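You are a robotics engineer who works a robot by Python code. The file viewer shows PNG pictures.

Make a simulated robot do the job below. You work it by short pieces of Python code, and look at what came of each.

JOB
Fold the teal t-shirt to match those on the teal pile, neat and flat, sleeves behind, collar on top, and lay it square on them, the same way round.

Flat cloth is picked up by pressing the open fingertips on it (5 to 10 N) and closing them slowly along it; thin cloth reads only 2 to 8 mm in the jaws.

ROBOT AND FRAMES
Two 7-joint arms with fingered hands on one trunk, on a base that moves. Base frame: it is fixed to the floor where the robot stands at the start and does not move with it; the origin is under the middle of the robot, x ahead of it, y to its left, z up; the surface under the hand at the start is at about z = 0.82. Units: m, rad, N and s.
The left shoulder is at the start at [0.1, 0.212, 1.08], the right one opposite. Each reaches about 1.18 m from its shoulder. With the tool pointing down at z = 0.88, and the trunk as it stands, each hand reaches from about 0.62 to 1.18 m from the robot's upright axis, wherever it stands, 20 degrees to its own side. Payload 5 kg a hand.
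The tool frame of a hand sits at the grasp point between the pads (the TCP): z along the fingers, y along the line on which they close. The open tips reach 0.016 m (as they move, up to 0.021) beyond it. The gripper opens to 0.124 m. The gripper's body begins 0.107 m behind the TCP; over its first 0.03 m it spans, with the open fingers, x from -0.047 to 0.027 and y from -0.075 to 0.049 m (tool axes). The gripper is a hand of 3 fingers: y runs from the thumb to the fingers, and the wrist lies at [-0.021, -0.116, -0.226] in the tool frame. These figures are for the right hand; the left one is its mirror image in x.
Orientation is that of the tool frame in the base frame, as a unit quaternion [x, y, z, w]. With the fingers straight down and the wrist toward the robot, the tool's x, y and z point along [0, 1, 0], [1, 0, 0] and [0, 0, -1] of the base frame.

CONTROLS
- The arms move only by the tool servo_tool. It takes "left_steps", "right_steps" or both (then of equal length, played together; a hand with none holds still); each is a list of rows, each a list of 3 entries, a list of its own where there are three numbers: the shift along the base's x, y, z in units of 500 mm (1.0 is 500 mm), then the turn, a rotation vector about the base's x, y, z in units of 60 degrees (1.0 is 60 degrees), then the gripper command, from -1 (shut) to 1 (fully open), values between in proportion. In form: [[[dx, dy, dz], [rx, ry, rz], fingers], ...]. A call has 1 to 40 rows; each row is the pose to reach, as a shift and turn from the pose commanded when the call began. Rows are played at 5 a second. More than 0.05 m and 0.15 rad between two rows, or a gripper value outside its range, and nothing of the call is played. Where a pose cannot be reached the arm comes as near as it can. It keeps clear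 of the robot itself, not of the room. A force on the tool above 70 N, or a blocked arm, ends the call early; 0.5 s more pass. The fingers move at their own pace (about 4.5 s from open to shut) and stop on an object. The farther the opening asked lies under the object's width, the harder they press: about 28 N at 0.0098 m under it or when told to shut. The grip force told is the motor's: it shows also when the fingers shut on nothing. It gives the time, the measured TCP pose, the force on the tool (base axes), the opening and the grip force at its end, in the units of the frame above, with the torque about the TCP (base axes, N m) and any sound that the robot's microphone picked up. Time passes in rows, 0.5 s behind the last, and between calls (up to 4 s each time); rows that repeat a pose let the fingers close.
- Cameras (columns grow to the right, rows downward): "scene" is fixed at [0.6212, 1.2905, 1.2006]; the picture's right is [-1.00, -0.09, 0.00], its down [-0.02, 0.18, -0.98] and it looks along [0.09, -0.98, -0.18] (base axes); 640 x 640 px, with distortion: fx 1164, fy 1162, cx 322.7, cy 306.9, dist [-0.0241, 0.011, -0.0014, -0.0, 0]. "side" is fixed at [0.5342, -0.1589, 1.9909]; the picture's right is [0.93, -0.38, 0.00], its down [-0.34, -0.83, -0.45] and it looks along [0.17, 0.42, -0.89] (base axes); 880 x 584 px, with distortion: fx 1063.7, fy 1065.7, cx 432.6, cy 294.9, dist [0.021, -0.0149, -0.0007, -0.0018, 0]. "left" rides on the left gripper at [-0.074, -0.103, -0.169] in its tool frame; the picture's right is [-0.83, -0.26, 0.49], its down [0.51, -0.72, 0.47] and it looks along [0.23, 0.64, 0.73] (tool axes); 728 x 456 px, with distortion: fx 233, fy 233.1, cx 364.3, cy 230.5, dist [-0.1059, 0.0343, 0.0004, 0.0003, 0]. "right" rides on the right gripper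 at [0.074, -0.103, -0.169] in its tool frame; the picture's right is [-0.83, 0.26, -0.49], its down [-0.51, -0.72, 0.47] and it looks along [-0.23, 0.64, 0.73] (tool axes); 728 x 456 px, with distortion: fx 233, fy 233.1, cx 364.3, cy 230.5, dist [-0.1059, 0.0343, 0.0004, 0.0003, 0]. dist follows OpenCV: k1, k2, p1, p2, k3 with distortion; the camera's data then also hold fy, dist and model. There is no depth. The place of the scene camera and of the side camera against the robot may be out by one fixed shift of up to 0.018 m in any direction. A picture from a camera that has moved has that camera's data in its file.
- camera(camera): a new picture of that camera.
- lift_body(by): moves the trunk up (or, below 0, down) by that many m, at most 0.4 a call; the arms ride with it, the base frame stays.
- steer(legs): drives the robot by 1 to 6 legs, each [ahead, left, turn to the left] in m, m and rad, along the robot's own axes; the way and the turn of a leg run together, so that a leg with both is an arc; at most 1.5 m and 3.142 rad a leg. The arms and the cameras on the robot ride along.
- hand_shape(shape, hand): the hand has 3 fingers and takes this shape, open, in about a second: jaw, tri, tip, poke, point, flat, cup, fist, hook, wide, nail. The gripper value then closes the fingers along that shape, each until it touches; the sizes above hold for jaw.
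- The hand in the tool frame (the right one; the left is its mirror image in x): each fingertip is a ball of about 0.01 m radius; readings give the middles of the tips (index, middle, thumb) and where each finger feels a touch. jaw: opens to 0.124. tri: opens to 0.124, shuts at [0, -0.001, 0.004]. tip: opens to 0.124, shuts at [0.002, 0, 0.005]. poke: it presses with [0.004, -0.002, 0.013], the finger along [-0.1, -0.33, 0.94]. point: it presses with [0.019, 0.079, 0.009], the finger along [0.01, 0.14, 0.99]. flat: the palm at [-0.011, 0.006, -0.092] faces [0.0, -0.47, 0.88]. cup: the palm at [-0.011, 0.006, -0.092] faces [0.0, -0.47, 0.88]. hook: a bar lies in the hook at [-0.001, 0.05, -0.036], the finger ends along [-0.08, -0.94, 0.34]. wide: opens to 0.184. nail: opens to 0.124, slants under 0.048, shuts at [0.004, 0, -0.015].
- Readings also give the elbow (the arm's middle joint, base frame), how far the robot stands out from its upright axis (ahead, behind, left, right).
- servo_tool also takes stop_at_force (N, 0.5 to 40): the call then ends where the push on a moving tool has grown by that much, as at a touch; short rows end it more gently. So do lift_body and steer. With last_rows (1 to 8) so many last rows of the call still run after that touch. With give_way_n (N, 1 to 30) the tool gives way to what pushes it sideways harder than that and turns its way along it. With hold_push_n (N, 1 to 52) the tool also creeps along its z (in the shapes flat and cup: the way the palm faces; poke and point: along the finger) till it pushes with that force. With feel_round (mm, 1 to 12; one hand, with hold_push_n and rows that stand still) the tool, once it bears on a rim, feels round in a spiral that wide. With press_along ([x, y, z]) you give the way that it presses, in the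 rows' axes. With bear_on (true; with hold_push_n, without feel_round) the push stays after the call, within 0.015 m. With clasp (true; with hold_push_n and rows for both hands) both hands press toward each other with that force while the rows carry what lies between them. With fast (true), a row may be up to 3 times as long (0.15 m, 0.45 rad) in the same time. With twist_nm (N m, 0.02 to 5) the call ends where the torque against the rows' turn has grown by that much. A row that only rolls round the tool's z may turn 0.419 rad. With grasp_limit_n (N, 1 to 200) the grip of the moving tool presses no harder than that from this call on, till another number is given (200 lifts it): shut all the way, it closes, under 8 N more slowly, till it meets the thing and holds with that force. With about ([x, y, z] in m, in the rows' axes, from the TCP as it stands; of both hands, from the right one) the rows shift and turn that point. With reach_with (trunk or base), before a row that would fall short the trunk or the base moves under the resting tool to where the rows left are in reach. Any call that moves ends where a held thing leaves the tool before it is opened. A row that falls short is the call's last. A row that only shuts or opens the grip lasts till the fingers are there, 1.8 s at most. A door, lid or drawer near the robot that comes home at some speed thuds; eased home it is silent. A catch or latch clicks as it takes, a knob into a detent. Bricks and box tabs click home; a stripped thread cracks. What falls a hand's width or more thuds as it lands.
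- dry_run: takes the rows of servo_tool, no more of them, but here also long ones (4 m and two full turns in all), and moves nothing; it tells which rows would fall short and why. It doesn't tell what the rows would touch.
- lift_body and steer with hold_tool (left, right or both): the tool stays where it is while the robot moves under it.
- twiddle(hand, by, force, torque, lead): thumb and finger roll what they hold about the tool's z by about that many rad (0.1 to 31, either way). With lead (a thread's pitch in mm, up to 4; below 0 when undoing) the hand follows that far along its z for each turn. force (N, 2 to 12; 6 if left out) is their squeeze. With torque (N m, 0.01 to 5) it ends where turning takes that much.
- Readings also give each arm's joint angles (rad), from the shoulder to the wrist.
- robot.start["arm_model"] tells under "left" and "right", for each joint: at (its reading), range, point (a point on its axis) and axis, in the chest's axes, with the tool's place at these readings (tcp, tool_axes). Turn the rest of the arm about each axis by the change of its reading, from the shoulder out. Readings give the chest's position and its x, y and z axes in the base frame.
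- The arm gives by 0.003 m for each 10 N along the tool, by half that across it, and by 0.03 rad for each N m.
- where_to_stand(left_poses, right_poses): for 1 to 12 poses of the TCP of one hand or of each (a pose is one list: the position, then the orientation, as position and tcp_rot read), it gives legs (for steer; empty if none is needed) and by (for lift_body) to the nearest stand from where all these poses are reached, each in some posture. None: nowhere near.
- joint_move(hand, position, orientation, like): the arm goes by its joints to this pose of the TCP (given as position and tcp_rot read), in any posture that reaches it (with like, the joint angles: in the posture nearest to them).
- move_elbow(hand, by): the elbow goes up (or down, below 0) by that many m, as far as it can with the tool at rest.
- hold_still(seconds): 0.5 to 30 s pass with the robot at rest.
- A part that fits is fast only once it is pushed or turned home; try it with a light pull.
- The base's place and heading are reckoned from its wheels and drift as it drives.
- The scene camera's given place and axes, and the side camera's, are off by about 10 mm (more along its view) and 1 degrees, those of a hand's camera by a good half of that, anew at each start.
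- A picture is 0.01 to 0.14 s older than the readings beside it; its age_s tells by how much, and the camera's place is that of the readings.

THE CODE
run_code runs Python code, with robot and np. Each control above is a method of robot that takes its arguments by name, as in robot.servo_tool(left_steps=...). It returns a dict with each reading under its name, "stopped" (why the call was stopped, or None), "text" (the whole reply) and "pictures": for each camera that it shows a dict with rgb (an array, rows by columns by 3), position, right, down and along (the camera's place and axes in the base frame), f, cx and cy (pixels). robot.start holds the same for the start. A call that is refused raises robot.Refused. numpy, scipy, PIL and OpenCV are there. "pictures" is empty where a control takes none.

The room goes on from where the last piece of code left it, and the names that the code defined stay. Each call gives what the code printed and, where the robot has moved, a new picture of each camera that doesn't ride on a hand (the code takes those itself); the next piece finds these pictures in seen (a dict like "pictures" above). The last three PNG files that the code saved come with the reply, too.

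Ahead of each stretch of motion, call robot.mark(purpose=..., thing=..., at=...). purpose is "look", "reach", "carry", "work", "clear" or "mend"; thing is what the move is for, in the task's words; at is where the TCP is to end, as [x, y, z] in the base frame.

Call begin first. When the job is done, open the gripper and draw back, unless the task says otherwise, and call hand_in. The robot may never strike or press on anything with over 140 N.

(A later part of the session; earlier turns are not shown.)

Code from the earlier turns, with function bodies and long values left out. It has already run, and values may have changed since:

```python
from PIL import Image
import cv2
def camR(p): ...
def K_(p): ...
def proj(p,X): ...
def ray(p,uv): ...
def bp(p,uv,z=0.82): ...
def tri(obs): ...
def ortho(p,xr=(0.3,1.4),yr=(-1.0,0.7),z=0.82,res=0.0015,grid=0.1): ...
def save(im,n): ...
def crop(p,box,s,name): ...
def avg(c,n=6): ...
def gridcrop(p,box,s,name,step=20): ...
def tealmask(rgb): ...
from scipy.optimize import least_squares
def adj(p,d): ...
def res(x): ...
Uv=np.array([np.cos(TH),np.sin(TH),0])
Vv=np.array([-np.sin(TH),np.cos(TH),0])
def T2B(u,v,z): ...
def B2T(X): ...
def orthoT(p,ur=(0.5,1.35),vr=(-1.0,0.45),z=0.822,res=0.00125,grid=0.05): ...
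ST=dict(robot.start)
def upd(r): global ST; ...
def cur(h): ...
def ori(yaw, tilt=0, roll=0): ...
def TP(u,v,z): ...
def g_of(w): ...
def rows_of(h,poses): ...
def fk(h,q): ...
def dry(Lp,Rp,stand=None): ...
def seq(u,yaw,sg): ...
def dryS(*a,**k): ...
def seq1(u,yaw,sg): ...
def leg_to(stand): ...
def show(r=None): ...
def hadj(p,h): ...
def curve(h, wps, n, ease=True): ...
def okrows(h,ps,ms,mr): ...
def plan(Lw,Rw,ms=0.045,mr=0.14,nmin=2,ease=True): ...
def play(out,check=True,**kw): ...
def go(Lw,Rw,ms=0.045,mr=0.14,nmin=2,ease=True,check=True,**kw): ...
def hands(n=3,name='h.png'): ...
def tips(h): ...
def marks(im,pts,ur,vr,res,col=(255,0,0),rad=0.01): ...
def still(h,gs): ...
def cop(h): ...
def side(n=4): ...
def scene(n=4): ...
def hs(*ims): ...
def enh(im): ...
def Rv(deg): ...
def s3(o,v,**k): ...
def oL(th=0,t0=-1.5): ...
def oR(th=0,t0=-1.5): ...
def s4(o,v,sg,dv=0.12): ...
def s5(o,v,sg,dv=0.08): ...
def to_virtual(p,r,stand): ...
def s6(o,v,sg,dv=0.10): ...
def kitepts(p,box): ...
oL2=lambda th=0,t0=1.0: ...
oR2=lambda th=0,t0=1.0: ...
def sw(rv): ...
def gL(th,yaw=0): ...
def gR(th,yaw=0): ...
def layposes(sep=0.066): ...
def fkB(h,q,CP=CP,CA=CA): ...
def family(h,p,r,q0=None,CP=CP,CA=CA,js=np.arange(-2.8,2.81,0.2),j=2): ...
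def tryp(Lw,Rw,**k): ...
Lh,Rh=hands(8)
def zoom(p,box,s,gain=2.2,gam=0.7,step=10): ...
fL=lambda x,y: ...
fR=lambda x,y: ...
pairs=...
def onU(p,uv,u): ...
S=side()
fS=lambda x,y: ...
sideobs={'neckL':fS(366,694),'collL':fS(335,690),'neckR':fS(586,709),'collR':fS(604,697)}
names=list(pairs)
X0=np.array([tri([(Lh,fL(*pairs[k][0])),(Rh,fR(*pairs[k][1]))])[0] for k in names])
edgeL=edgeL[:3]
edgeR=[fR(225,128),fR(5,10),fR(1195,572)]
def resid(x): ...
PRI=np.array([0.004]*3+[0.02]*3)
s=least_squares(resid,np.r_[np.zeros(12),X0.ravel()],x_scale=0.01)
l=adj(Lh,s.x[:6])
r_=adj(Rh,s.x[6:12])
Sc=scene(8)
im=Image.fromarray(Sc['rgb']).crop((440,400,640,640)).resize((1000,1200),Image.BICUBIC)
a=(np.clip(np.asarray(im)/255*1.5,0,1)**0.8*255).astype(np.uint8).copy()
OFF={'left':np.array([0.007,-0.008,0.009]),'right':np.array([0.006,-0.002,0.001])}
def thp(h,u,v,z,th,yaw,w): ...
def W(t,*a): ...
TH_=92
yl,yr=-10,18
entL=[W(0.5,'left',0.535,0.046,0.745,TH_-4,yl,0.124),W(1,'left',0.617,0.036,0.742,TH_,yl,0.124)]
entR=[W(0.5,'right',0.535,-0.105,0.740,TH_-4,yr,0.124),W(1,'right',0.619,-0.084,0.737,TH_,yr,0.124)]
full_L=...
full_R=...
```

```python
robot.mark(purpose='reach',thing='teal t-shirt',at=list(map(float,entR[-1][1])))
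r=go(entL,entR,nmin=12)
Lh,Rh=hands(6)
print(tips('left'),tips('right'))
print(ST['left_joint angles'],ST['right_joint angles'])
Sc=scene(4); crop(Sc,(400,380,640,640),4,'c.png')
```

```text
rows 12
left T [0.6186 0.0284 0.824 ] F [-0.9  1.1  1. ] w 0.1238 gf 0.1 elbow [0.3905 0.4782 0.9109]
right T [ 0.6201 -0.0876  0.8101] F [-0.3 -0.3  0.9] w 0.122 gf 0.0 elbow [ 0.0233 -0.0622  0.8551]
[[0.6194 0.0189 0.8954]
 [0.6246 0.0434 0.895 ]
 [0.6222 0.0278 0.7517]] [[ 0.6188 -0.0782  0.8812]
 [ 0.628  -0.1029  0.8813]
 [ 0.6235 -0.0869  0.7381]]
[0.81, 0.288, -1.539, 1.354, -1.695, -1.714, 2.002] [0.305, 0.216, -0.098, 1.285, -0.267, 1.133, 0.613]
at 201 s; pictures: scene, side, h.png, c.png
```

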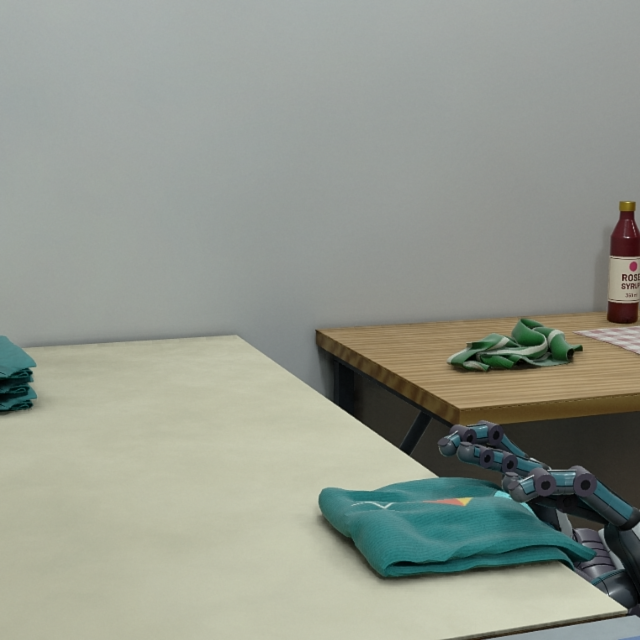

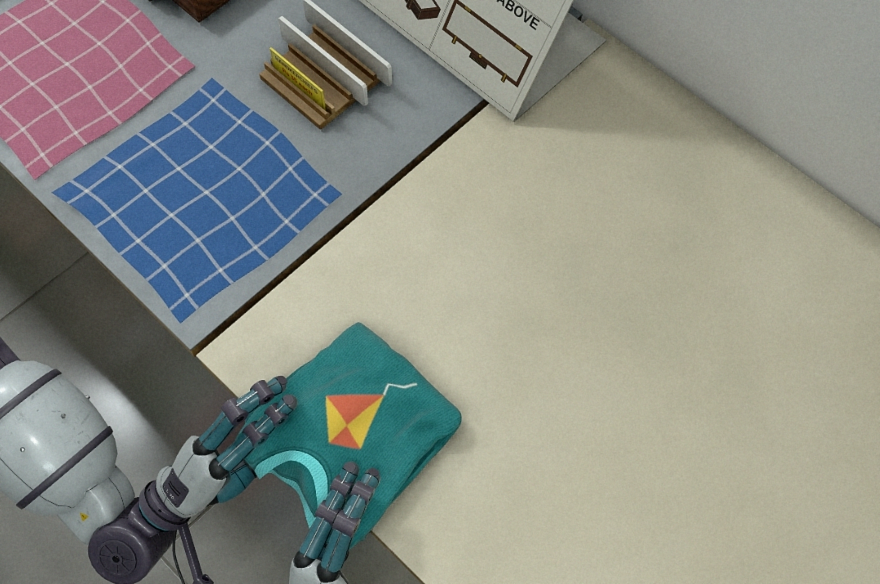

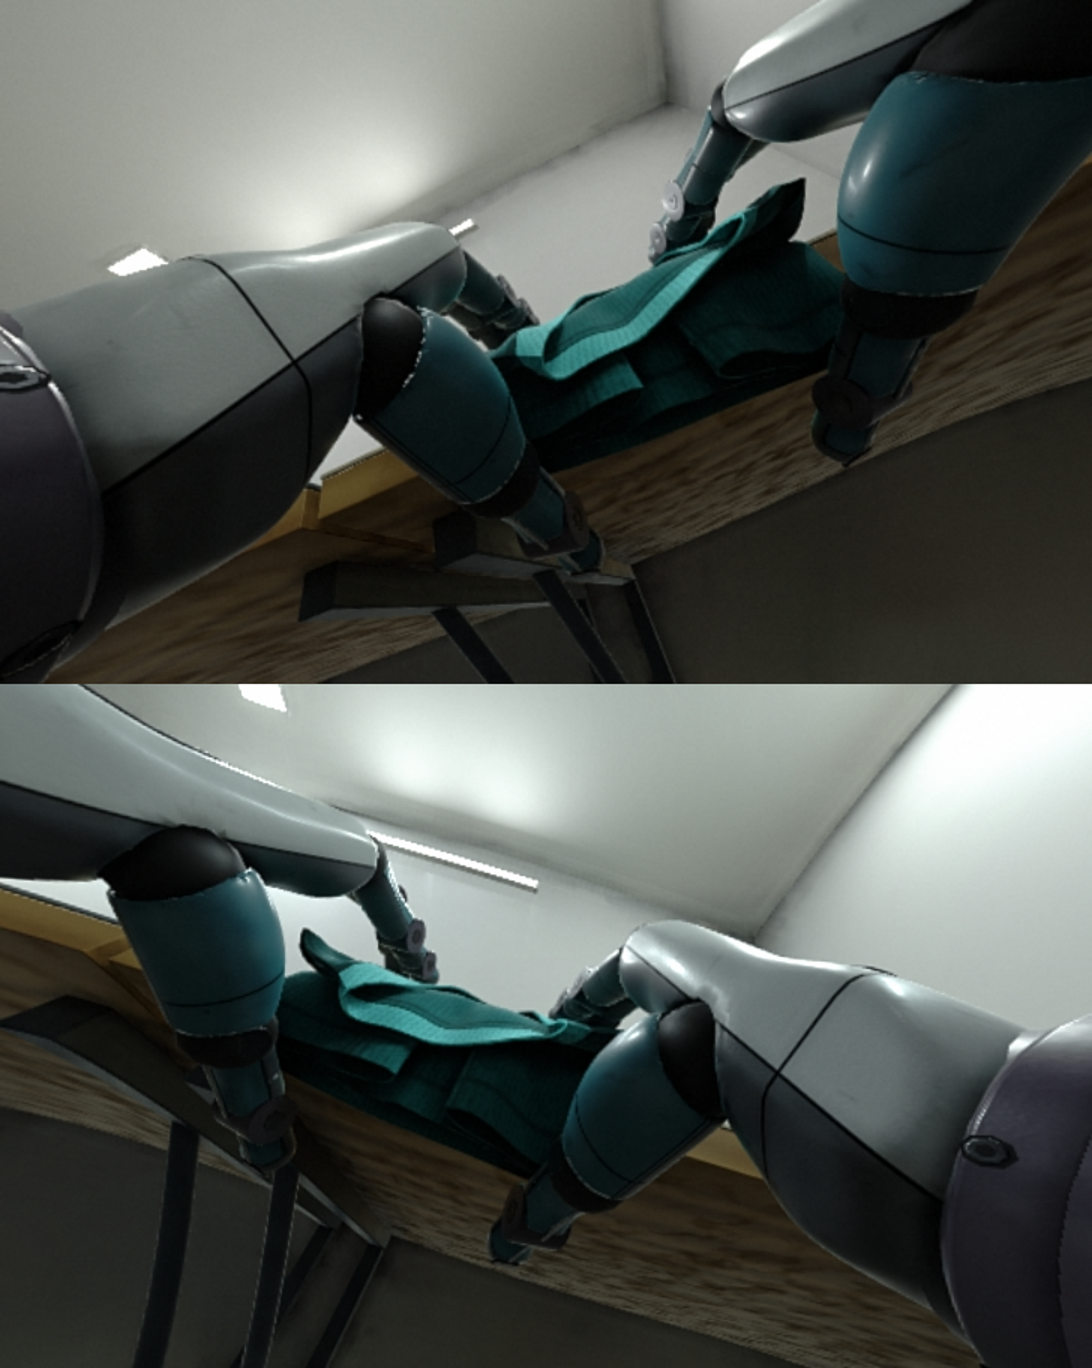

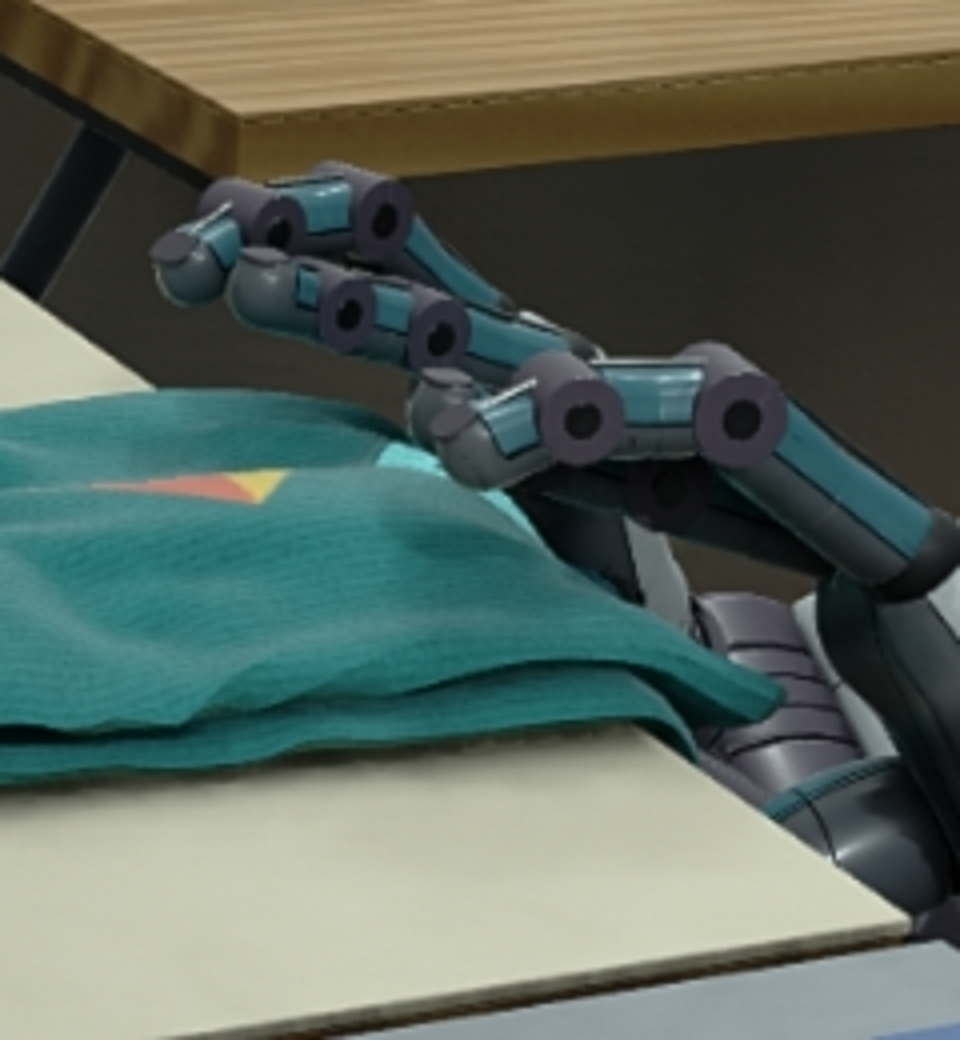

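```python
Lh,Rh=hands(10)
bL=(280,100,620,400); bR=(110,140,460,400)
save(zoom(Lh,bL,4,gain=3.0,gam=0.6),'a.png'); save(zoom(Rh,bR,4,gain=3.0,gam=0.6),'b.png')
```

```text
at 201 s; pictures: h.png, a.png, b.png
```

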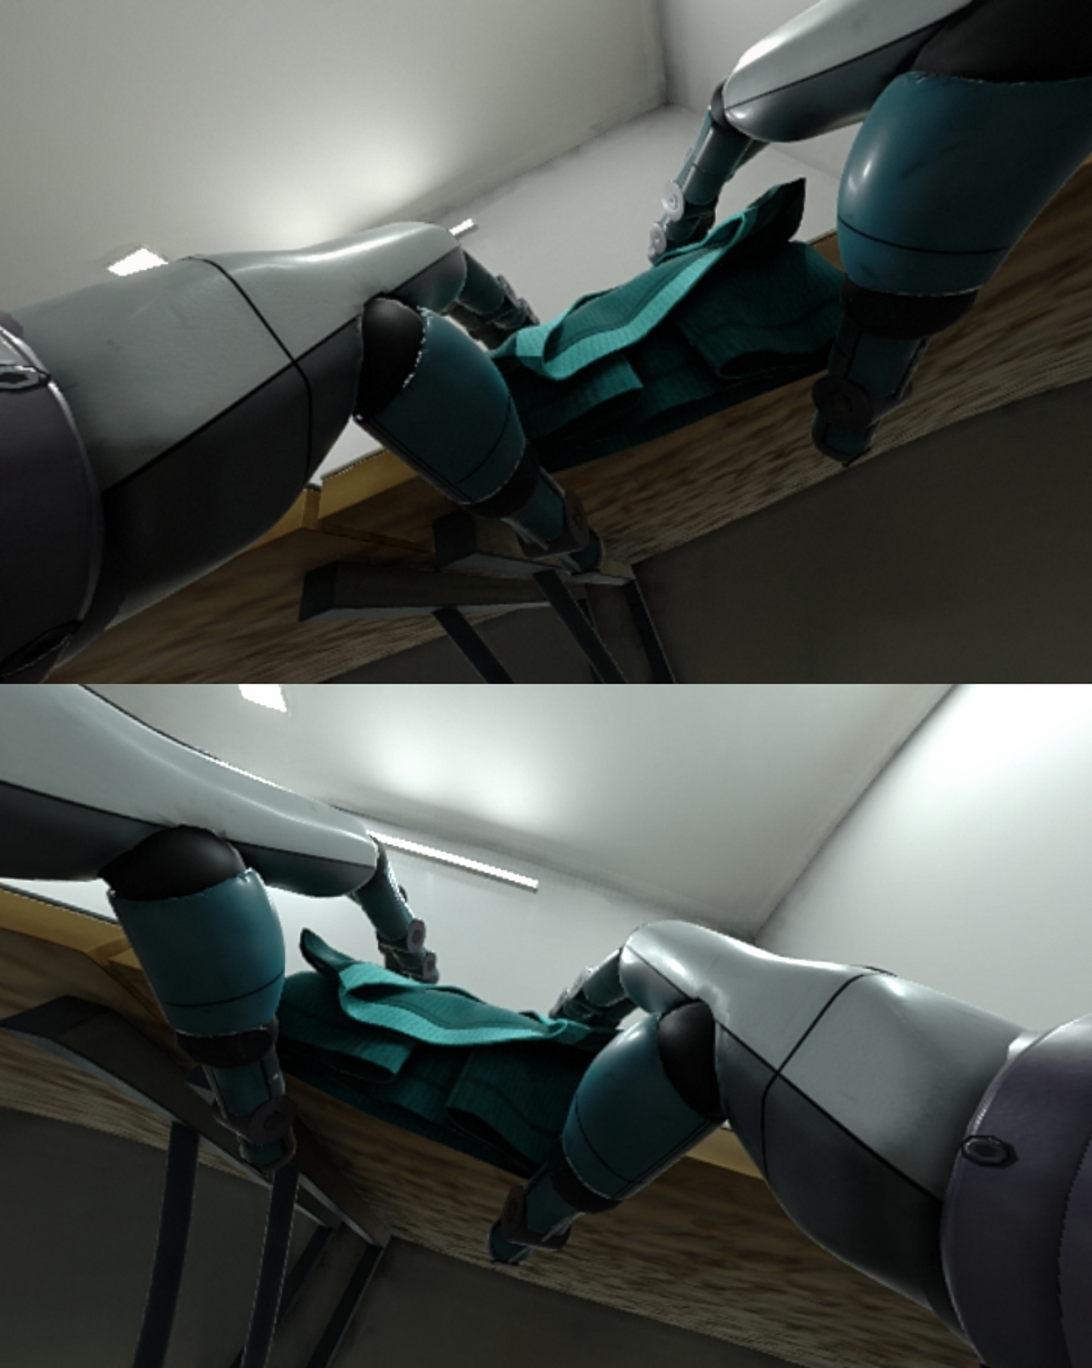

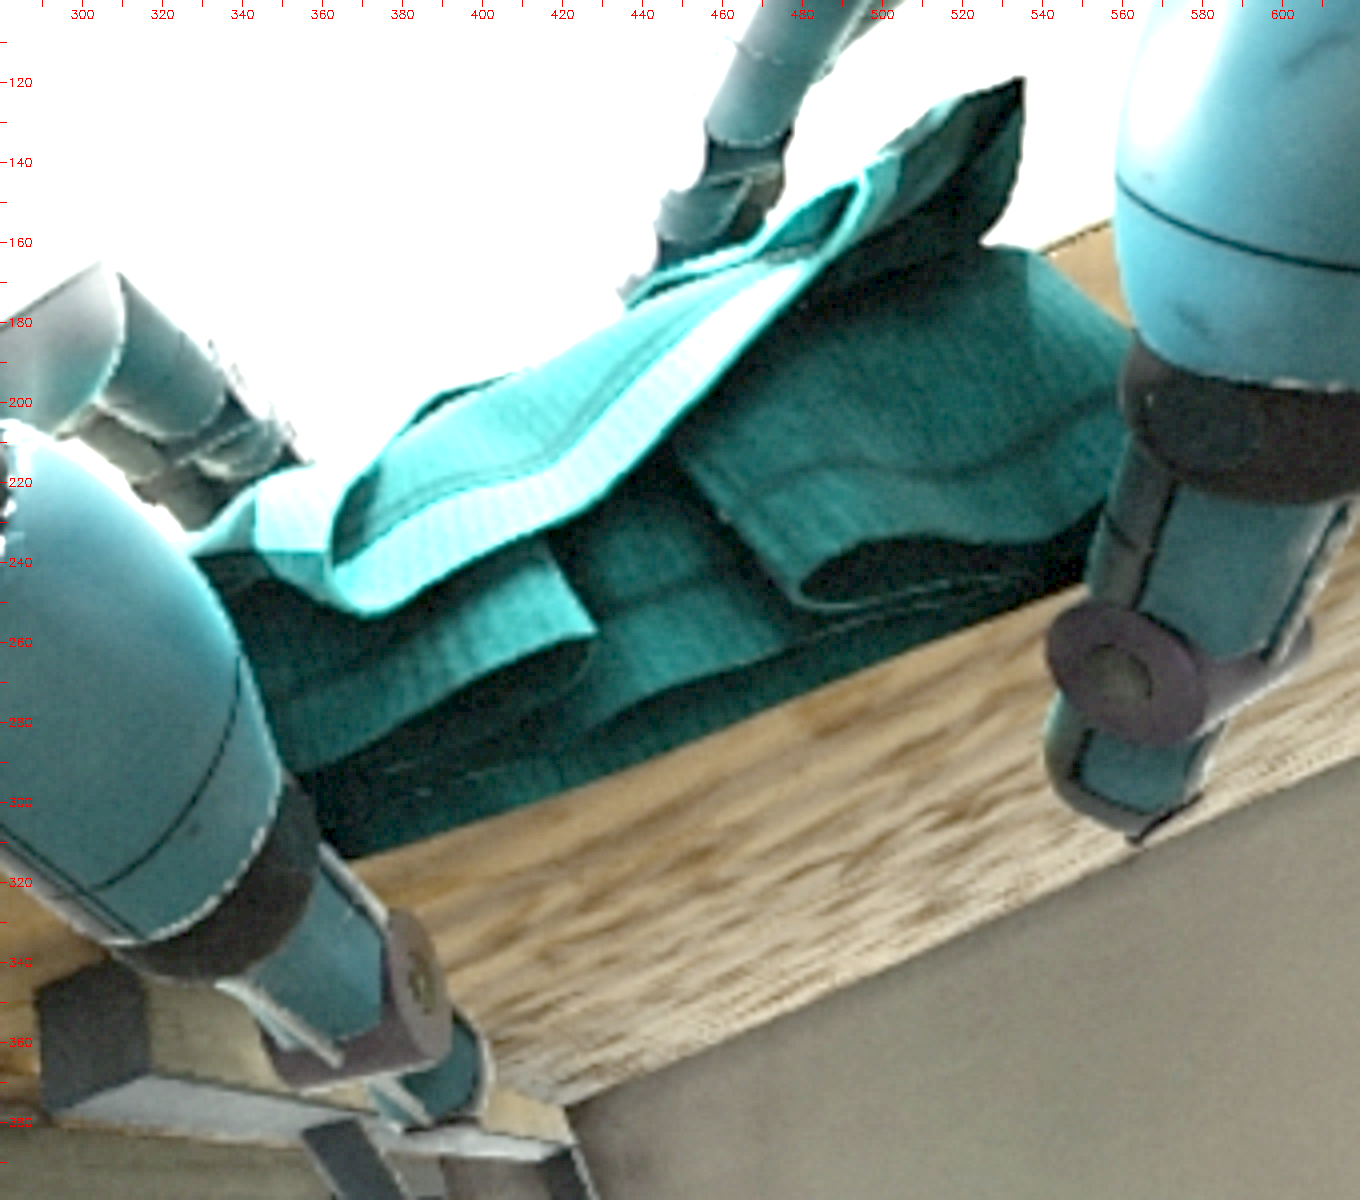

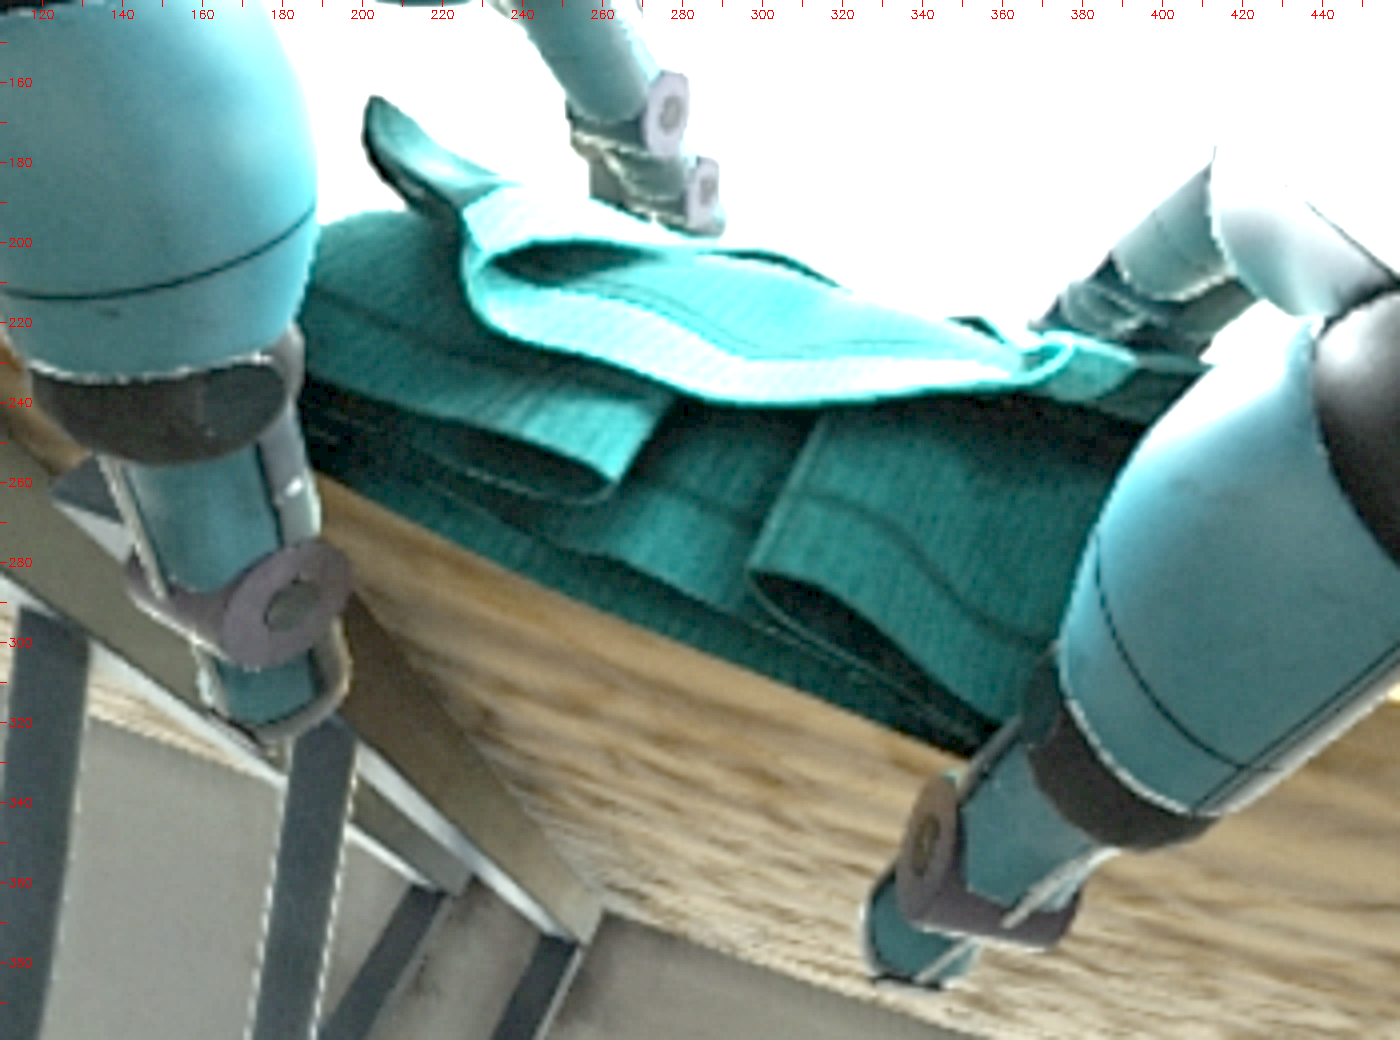

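```python
fL=lambda x,y:(bL[0]+x/4-0.5,bL[1]+y/4-0.5); fR=lambda x,y:(bR[0]+x/4-0.5,bR[1]+y/4-0.5)
def onZ(p,uv,z): return B2T(bp(p,uv,z)[0])
print(B2T(Lh['position']),B2T(Rh['position']))
for q in ((360,857),(720,742),(1080,585)): print('L edge',[np.round(onU(Lh,fL(*q),u),3) for u in (0.58,0.59,0.60)])
for q in ((315,472),(640,620),(970,762)): print('R edge',[np.round(onU(Rh,fR(*q),u),3) for u in (0.58,0.59,0.60)])
print('lip top L',[np.round(onU(Lh,fL(1075,238),u),3) for u in (0.585,0.595,0.605)])
for k,a,b in (('flapL',(597,633),(615,482)),('flapR',(793,592),(748,572))):
    X,e=tri([(Lh,fL(*a)),(Rh,fR(*b))]); print(k,B2T(X),e)
# lip bottom from the left camera, right camera
print('lip bottom L',[np.round(onU(Lh,(300/1.5+12,530/1.5),u),3) for u in (0.585,0.595,0.605)])
```

```text
[ 0.4474 -0.0092  0.7124] [ 0.4422 -0.0713  0.7019]
L edge [array([0.58 , 0.022, 0.767]), array([0.59 , 0.024, 0.771]), array([0.6  , 0.026, 0.775])]
L edge [array([ 0.58 , -0.033,  0.762]), array([ 0.59 , -0.035,  0.766]), array([ 0.6  , -0.037,  0.77 ])]
L edge [array([ 0.58 , -0.088,  0.762]), array([ 0.59 , -0.094,  0.766]), array([ 0.6  , -0.1  ,  0.769])]
R edge [array([0.58 , 0.028, 0.757]), array([0.59 , 0.035, 0.761]), array([0.6  , 0.043, 0.765])]
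R edge [array([ 0.58 , -0.03 ,  0.753]), array([ 0.59 , -0.027,  0.757]), array([ 0.6  , -0.024,  0.76 ])]
R edge [array([ 0.58 , -0.083,  0.749]), array([ 0.59 , -0.084,  0.753]), array([ 0.6  , -0.085,  0.756])]
lip top L [array([ 0.585, -0.14 ,  0.824]), array([ 0.595, -0.15 ,  0.832]), array([ 0.605, -0.159,  0.84 ])]
flapL [ 0.5581 -0.0224  0.7679] [array([5.1, 9.4]), array([ 3.1, -9.2])]
flapR [ 0.5564 -0.0458  0.7611] [array([6. , 9.9]), array([ 3.2, -9.9])]
lip bottom L [array([0.585, 0.149, 0.784]), array([0.595, 0.161, 0.789]), array([0.605, 0.172, 0.794])]
at 201 s; pictures: none, as the robot has not moved
```

```python
T2=101
aL=[W(0.22,'left',0.627,0.036,0.753,T2,yl,0.124),W(0.48,'left',0.599,0.037,0.763,T2,yl,0.124),W(0.72,'left',0.577,0.037,0.783,T2,yl,0.116),W(1,'left',0.568,0.037,0.811,97,yl,0.10)]
aR=[W(0.22,'right',0.629,-0.082,0.747,T2,yr,0.124),W(0.48,'right',0.600,-0.085,0.758,T2,yr,0.124),W(0.72,'right',0.578,-0.088,0.780,T2,yr,0.116),W(1,'right',0.569,-0.090,0.811,97,yr,0.10)]
robot.mark(purpose='reach',thing='teal t-shirt',at=list(map(float,aR[-1][1])))
r=go(aL,aR,nmin=14)
Lh,Rh=hands(8)
print(tips('left'),tips('right'))
print(ST['left_joint angles'],ST['right_joint angles'])
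Sc=scene(4); crop(Sc,(400,380,640,640),4,'c.png')
save(np.vstack([zoom(Lh,(280,140,620,400),3,gain=2.5,gam=0.65),zoom(Rh,(120,170,460,420),3,gain=2.5,gam=0.65)]),'a.png')
```

```text
rows 14
left T [0.5649 0.031  0.8791] F [-0.8  1.1  0.9] w 0.1028 gf 0.1 elbow [0.3705 0.497  0.901 ]
right T [ 0.5654 -0.095   0.8721] F [ 0.2 -0.1  0.9] w 0.0979 gf 0.0 elbow [-0.0367 -0.0735  0.8621]
[[0.5629 0.0245 0.9405]
 [0.5664 0.0464 0.9397]
 [0.5751 0.0288 0.8201]] [[ 0.561  -0.0883  0.9312]
 [ 0.5685 -0.1116  0.9317]
 [ 0.5767 -0.0913  0.8127]]
[0.75, 0.314, -1.497, 1.504, -1.855, -1.714, 1.874] [0.188, 0.278, -0.086, 1.497, -0.164, 1.108, 0.606]
at 205 s; pictures: scene, side, h.png, c.png, a.png
```

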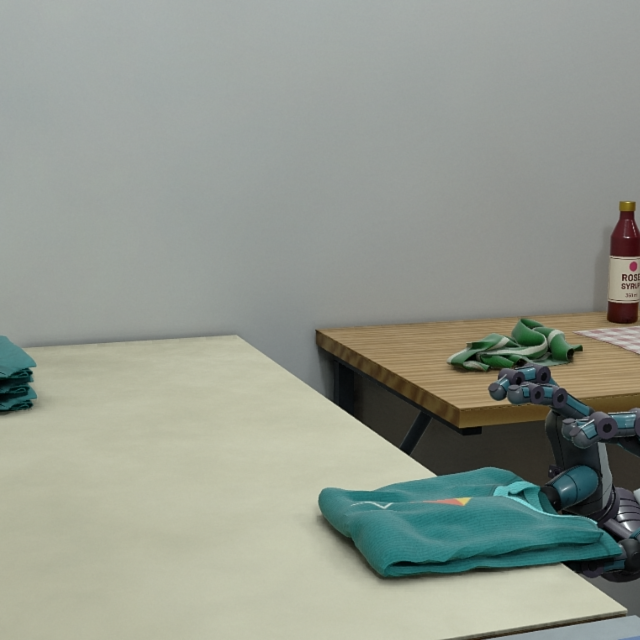

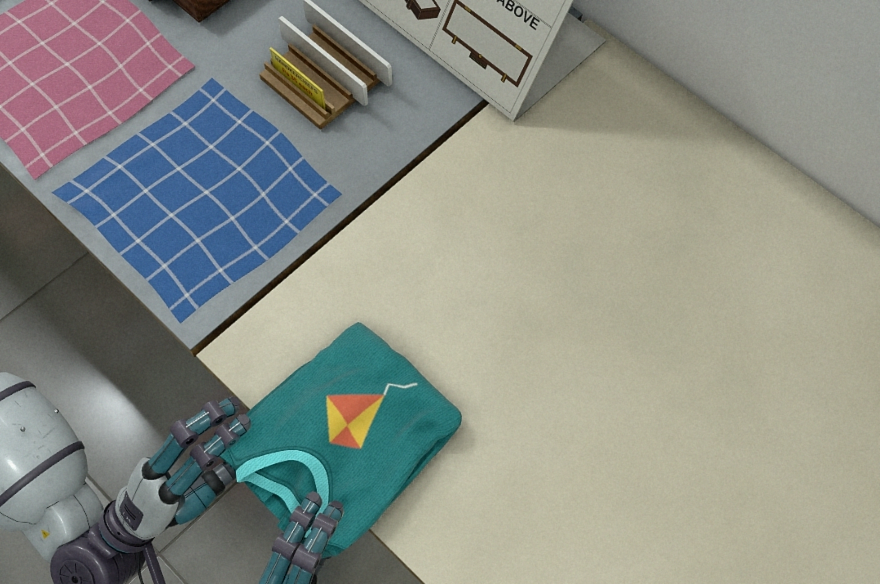

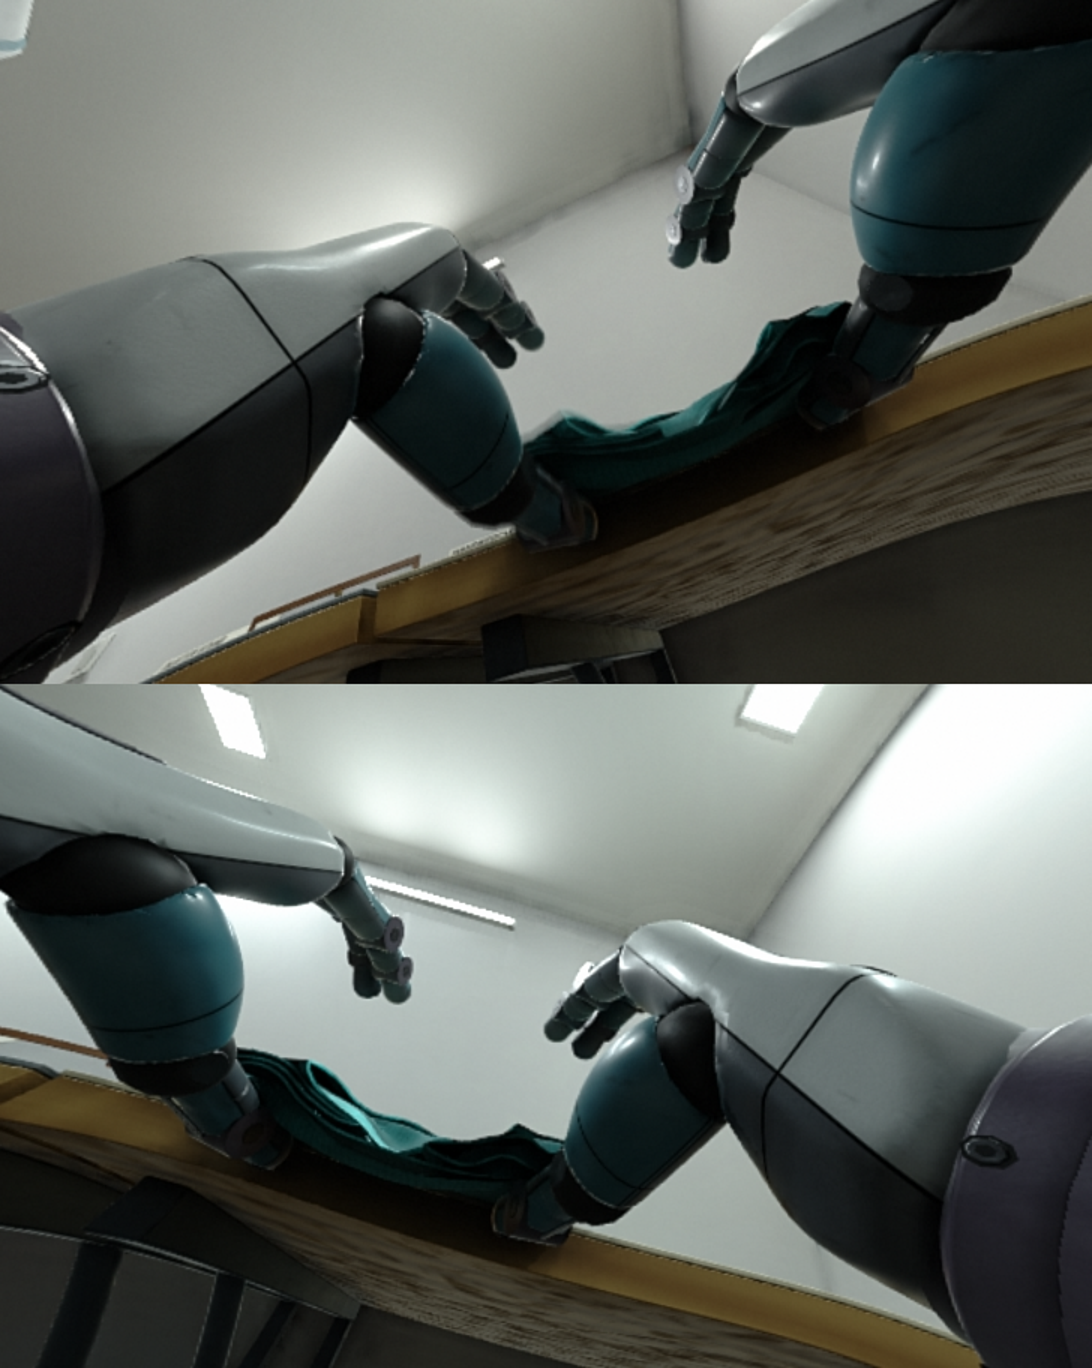

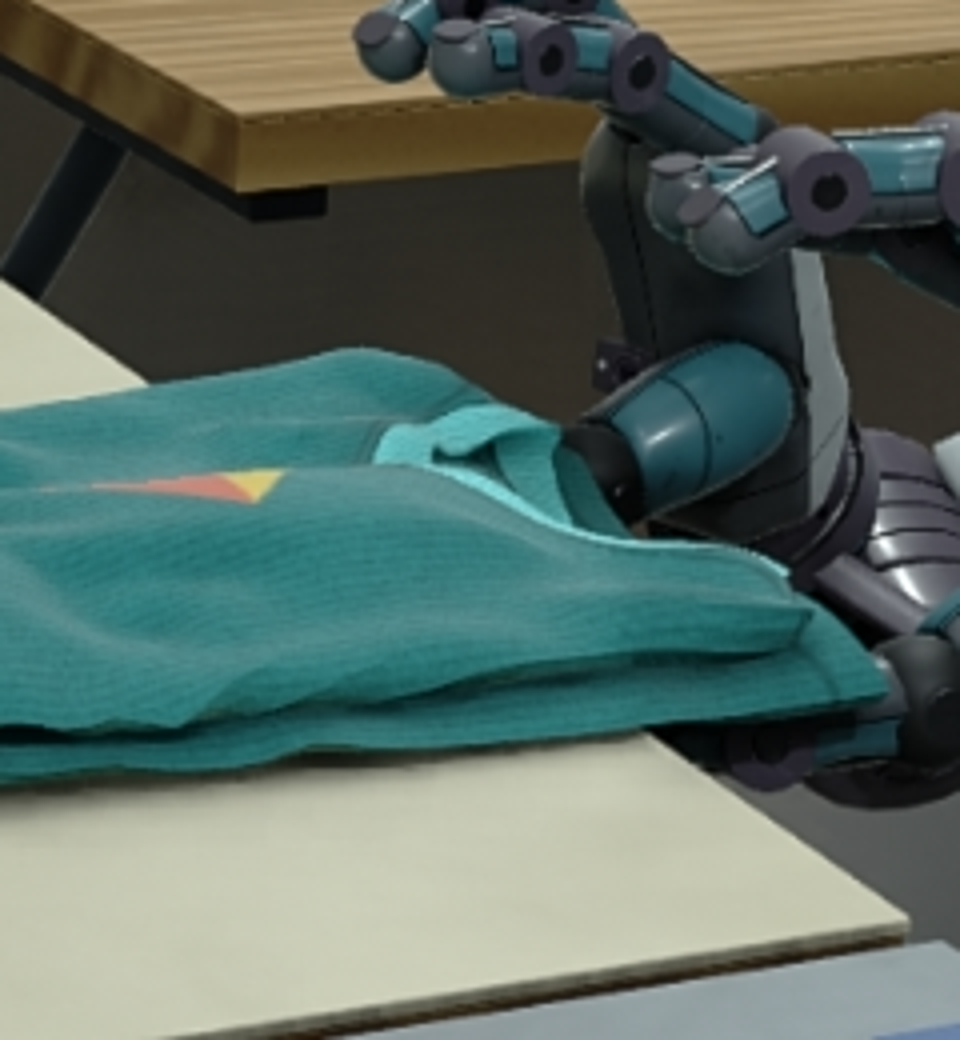

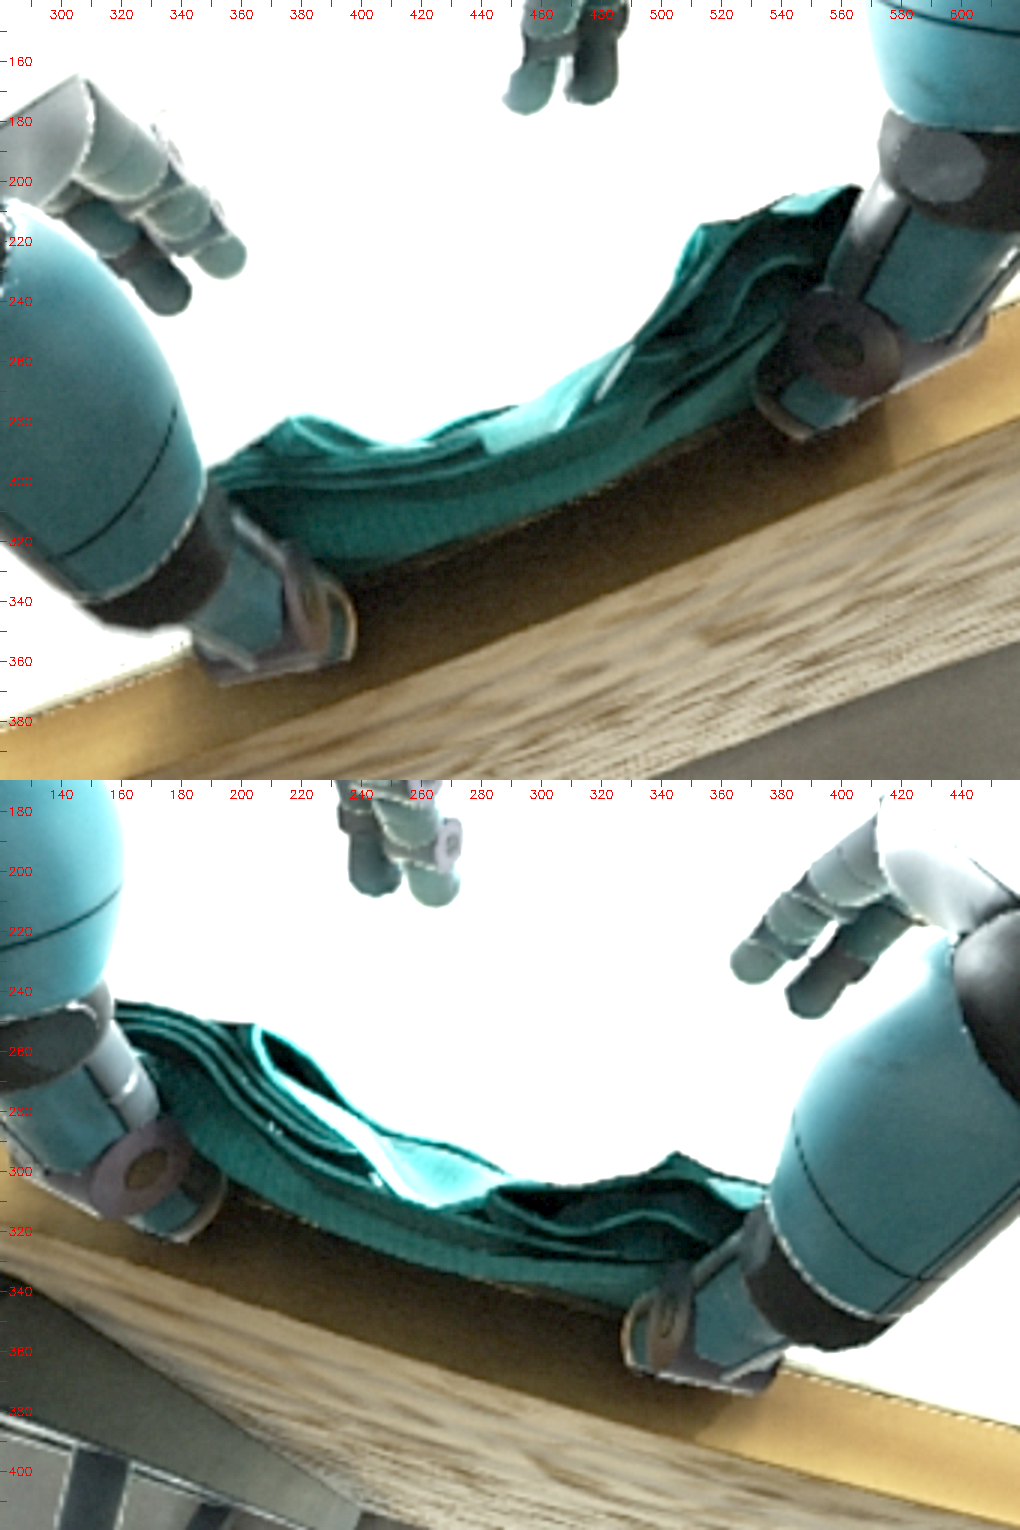

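```python
Lh,Rh=hands(16)
bL=(440,180,600,300); bR=(250,270,400,380)
save(np.vstack([zoom(Lh,bL,7,gain=3.5,gam=0.6)[:, :1050],zoom(Rh,bR,7,gain=3.5,gam=0.6)]),'a.png')
S=side(6)
save(orthoT(S,(0.48,0.68),(-0.18,0.12),z=0.84,res=0.0003),'b.png')
Sc=scene(8); save(zoom(Sc,(460,440,640,600),6,gain=1.6,gam=0.8),'c.png')
print(B2T(Lh['position']),B2T(Rh['position']))
```

```text
[ 0.4047 -0.0109  0.7534] [ 0.3964 -0.0755  0.7505]
at 205 s; pictures: a.png, b.png, c.png
```

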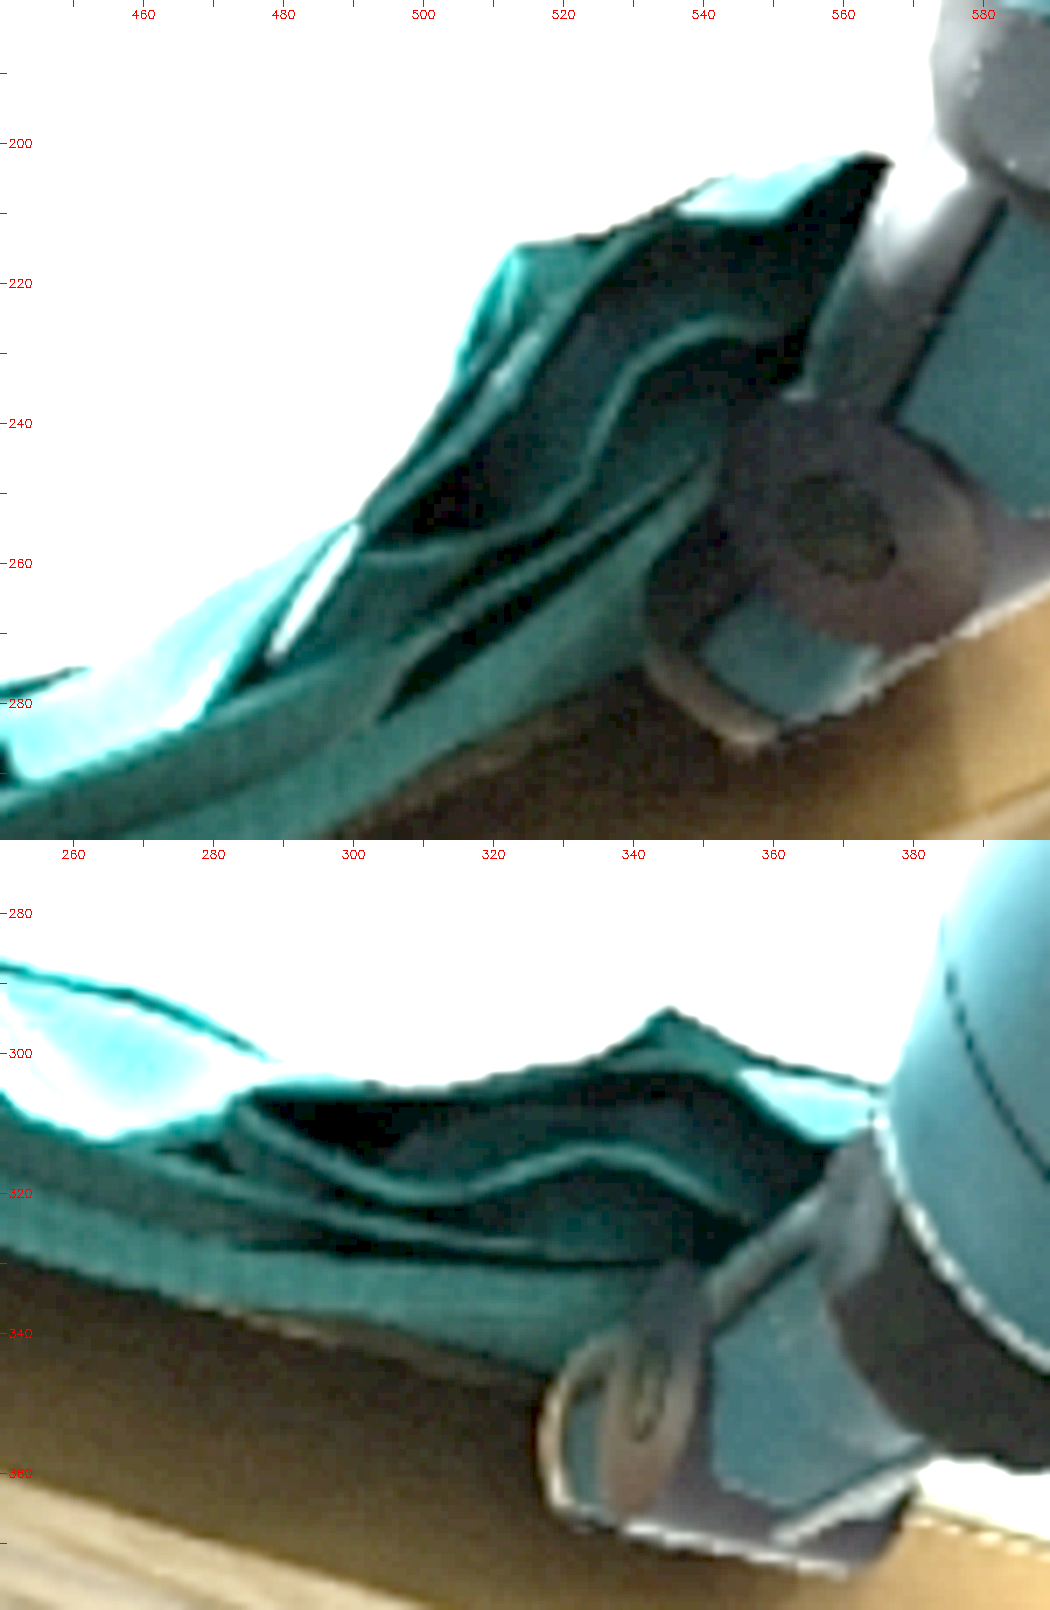

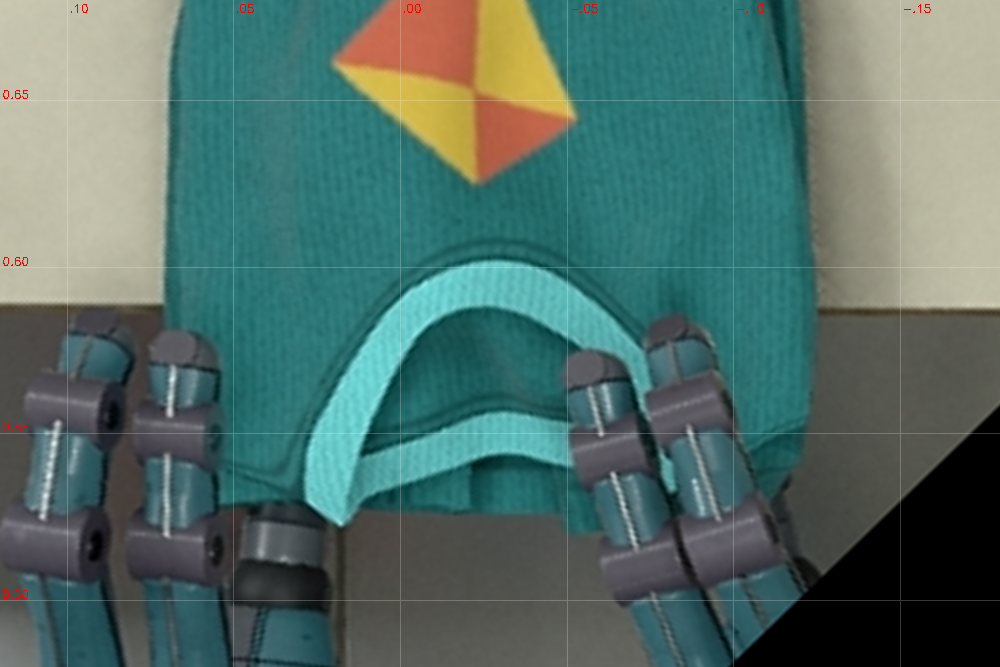

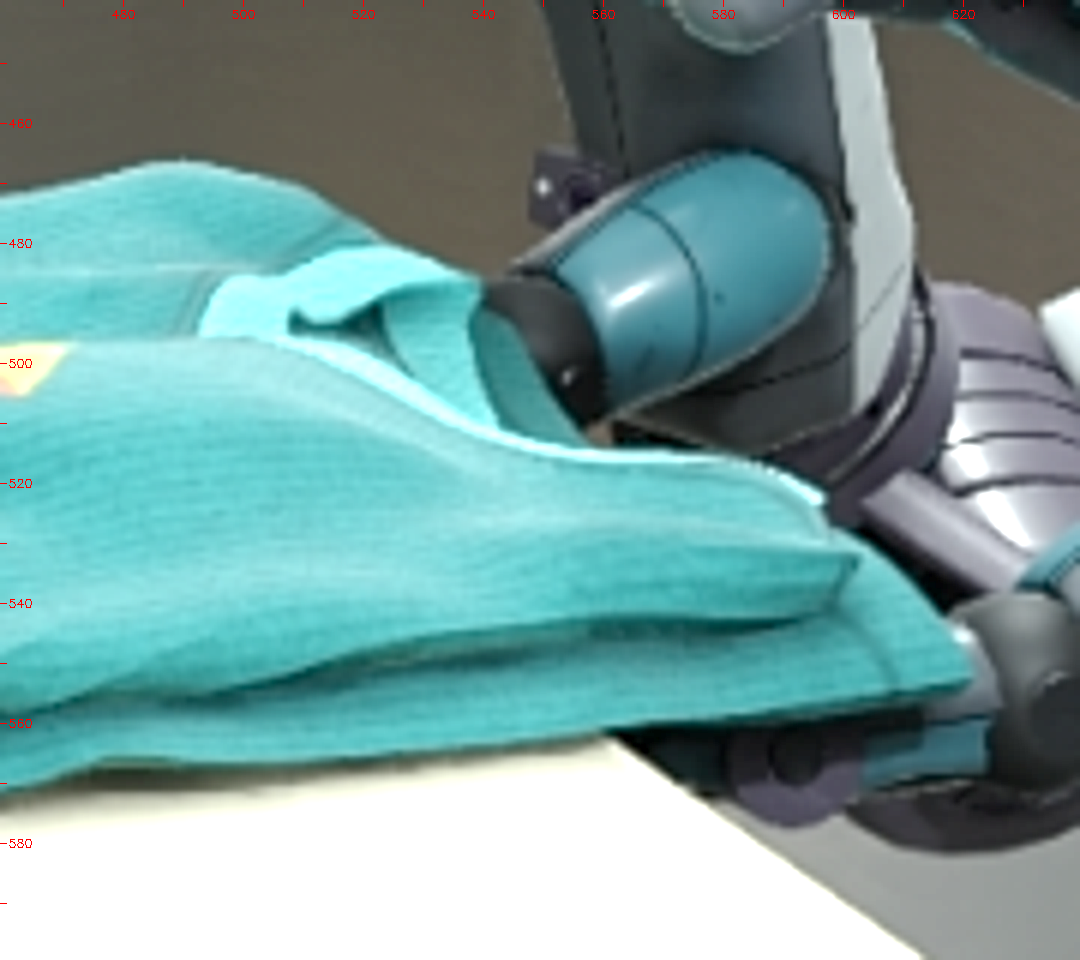

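```python
def go_lin(Lw,Rw,n,**kw):
    out={h:curve(h,w,n,False) for h,w in (('left',Lw),('right',Rw)) if w}
    return out
cL=[W(0.5,'left',0.568,0.038,0.819,91,-8,0.052),W(1,'left',0.567,0.039,0.826,82,-6,0.006)]
cR=[W(0.5,'right',0.568,-0.091,0.828,93,20,0.050),W(1,'right',0.568,-0.093,0.835,82,22,0.006)]
out=go_lin(cL,cR,19)
for h in out:
    p,R,g_=out[h][-1]; out[h]+= [(p,R,-1.0)]*3
robot.mark(purpose='reach',thing='teal t-shirt',at=list(map(float,cR[-1][1])))
r=play(out,grasp_limit_n=200)
Lh,Rh=hands(8)
print(tips('left'),tips('right'))
print([ (k,ST[k]) for k in ST if 'touch' in k or 'feel' in k])
Sc=scene(4); save(zoom(Sc,(460,420,640,600),5,gain=1.6,gam=0.8),'c.png')
save(np.vstack([zoom(Lh,(280,140,620,400),3,gain=2.5,gam=0.65),zoom(Rh,(120,150,460,400),3,gain=2.5,gam=0.65)]),'a.png')
```

```text
left T [0.5732 0.0313 0.8487] F [-0.6  0.9  1. ] w 0.0047 gf 28.5 elbow [0.3514 0.5037 0.892 ]
right T [ 0.573  -0.0955  0.8496] F [ 0.3 -0.3  1. ] w 0.0031 gf 27.7 elbow [-0.062  -0.1288  0.882 ]
[[0.5796 0.022  0.8584]
 [0.5809 0.0464 0.8592]
 [0.5744 0.0305 0.8369]] [[ 0.575  -0.0833  0.8583]
 [ 0.5838 -0.1075  0.8588]
 [ 0.5737 -0.0931  0.8376]]
[('left_touch', [None, [0.0205, 0.0289, 0.0156], None]), ('right_touch', [None, [-0.0226, 0.0058, 0.0139], None])]
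at 210 s; pictures: scene, side, h.png, c.png, a.png
```

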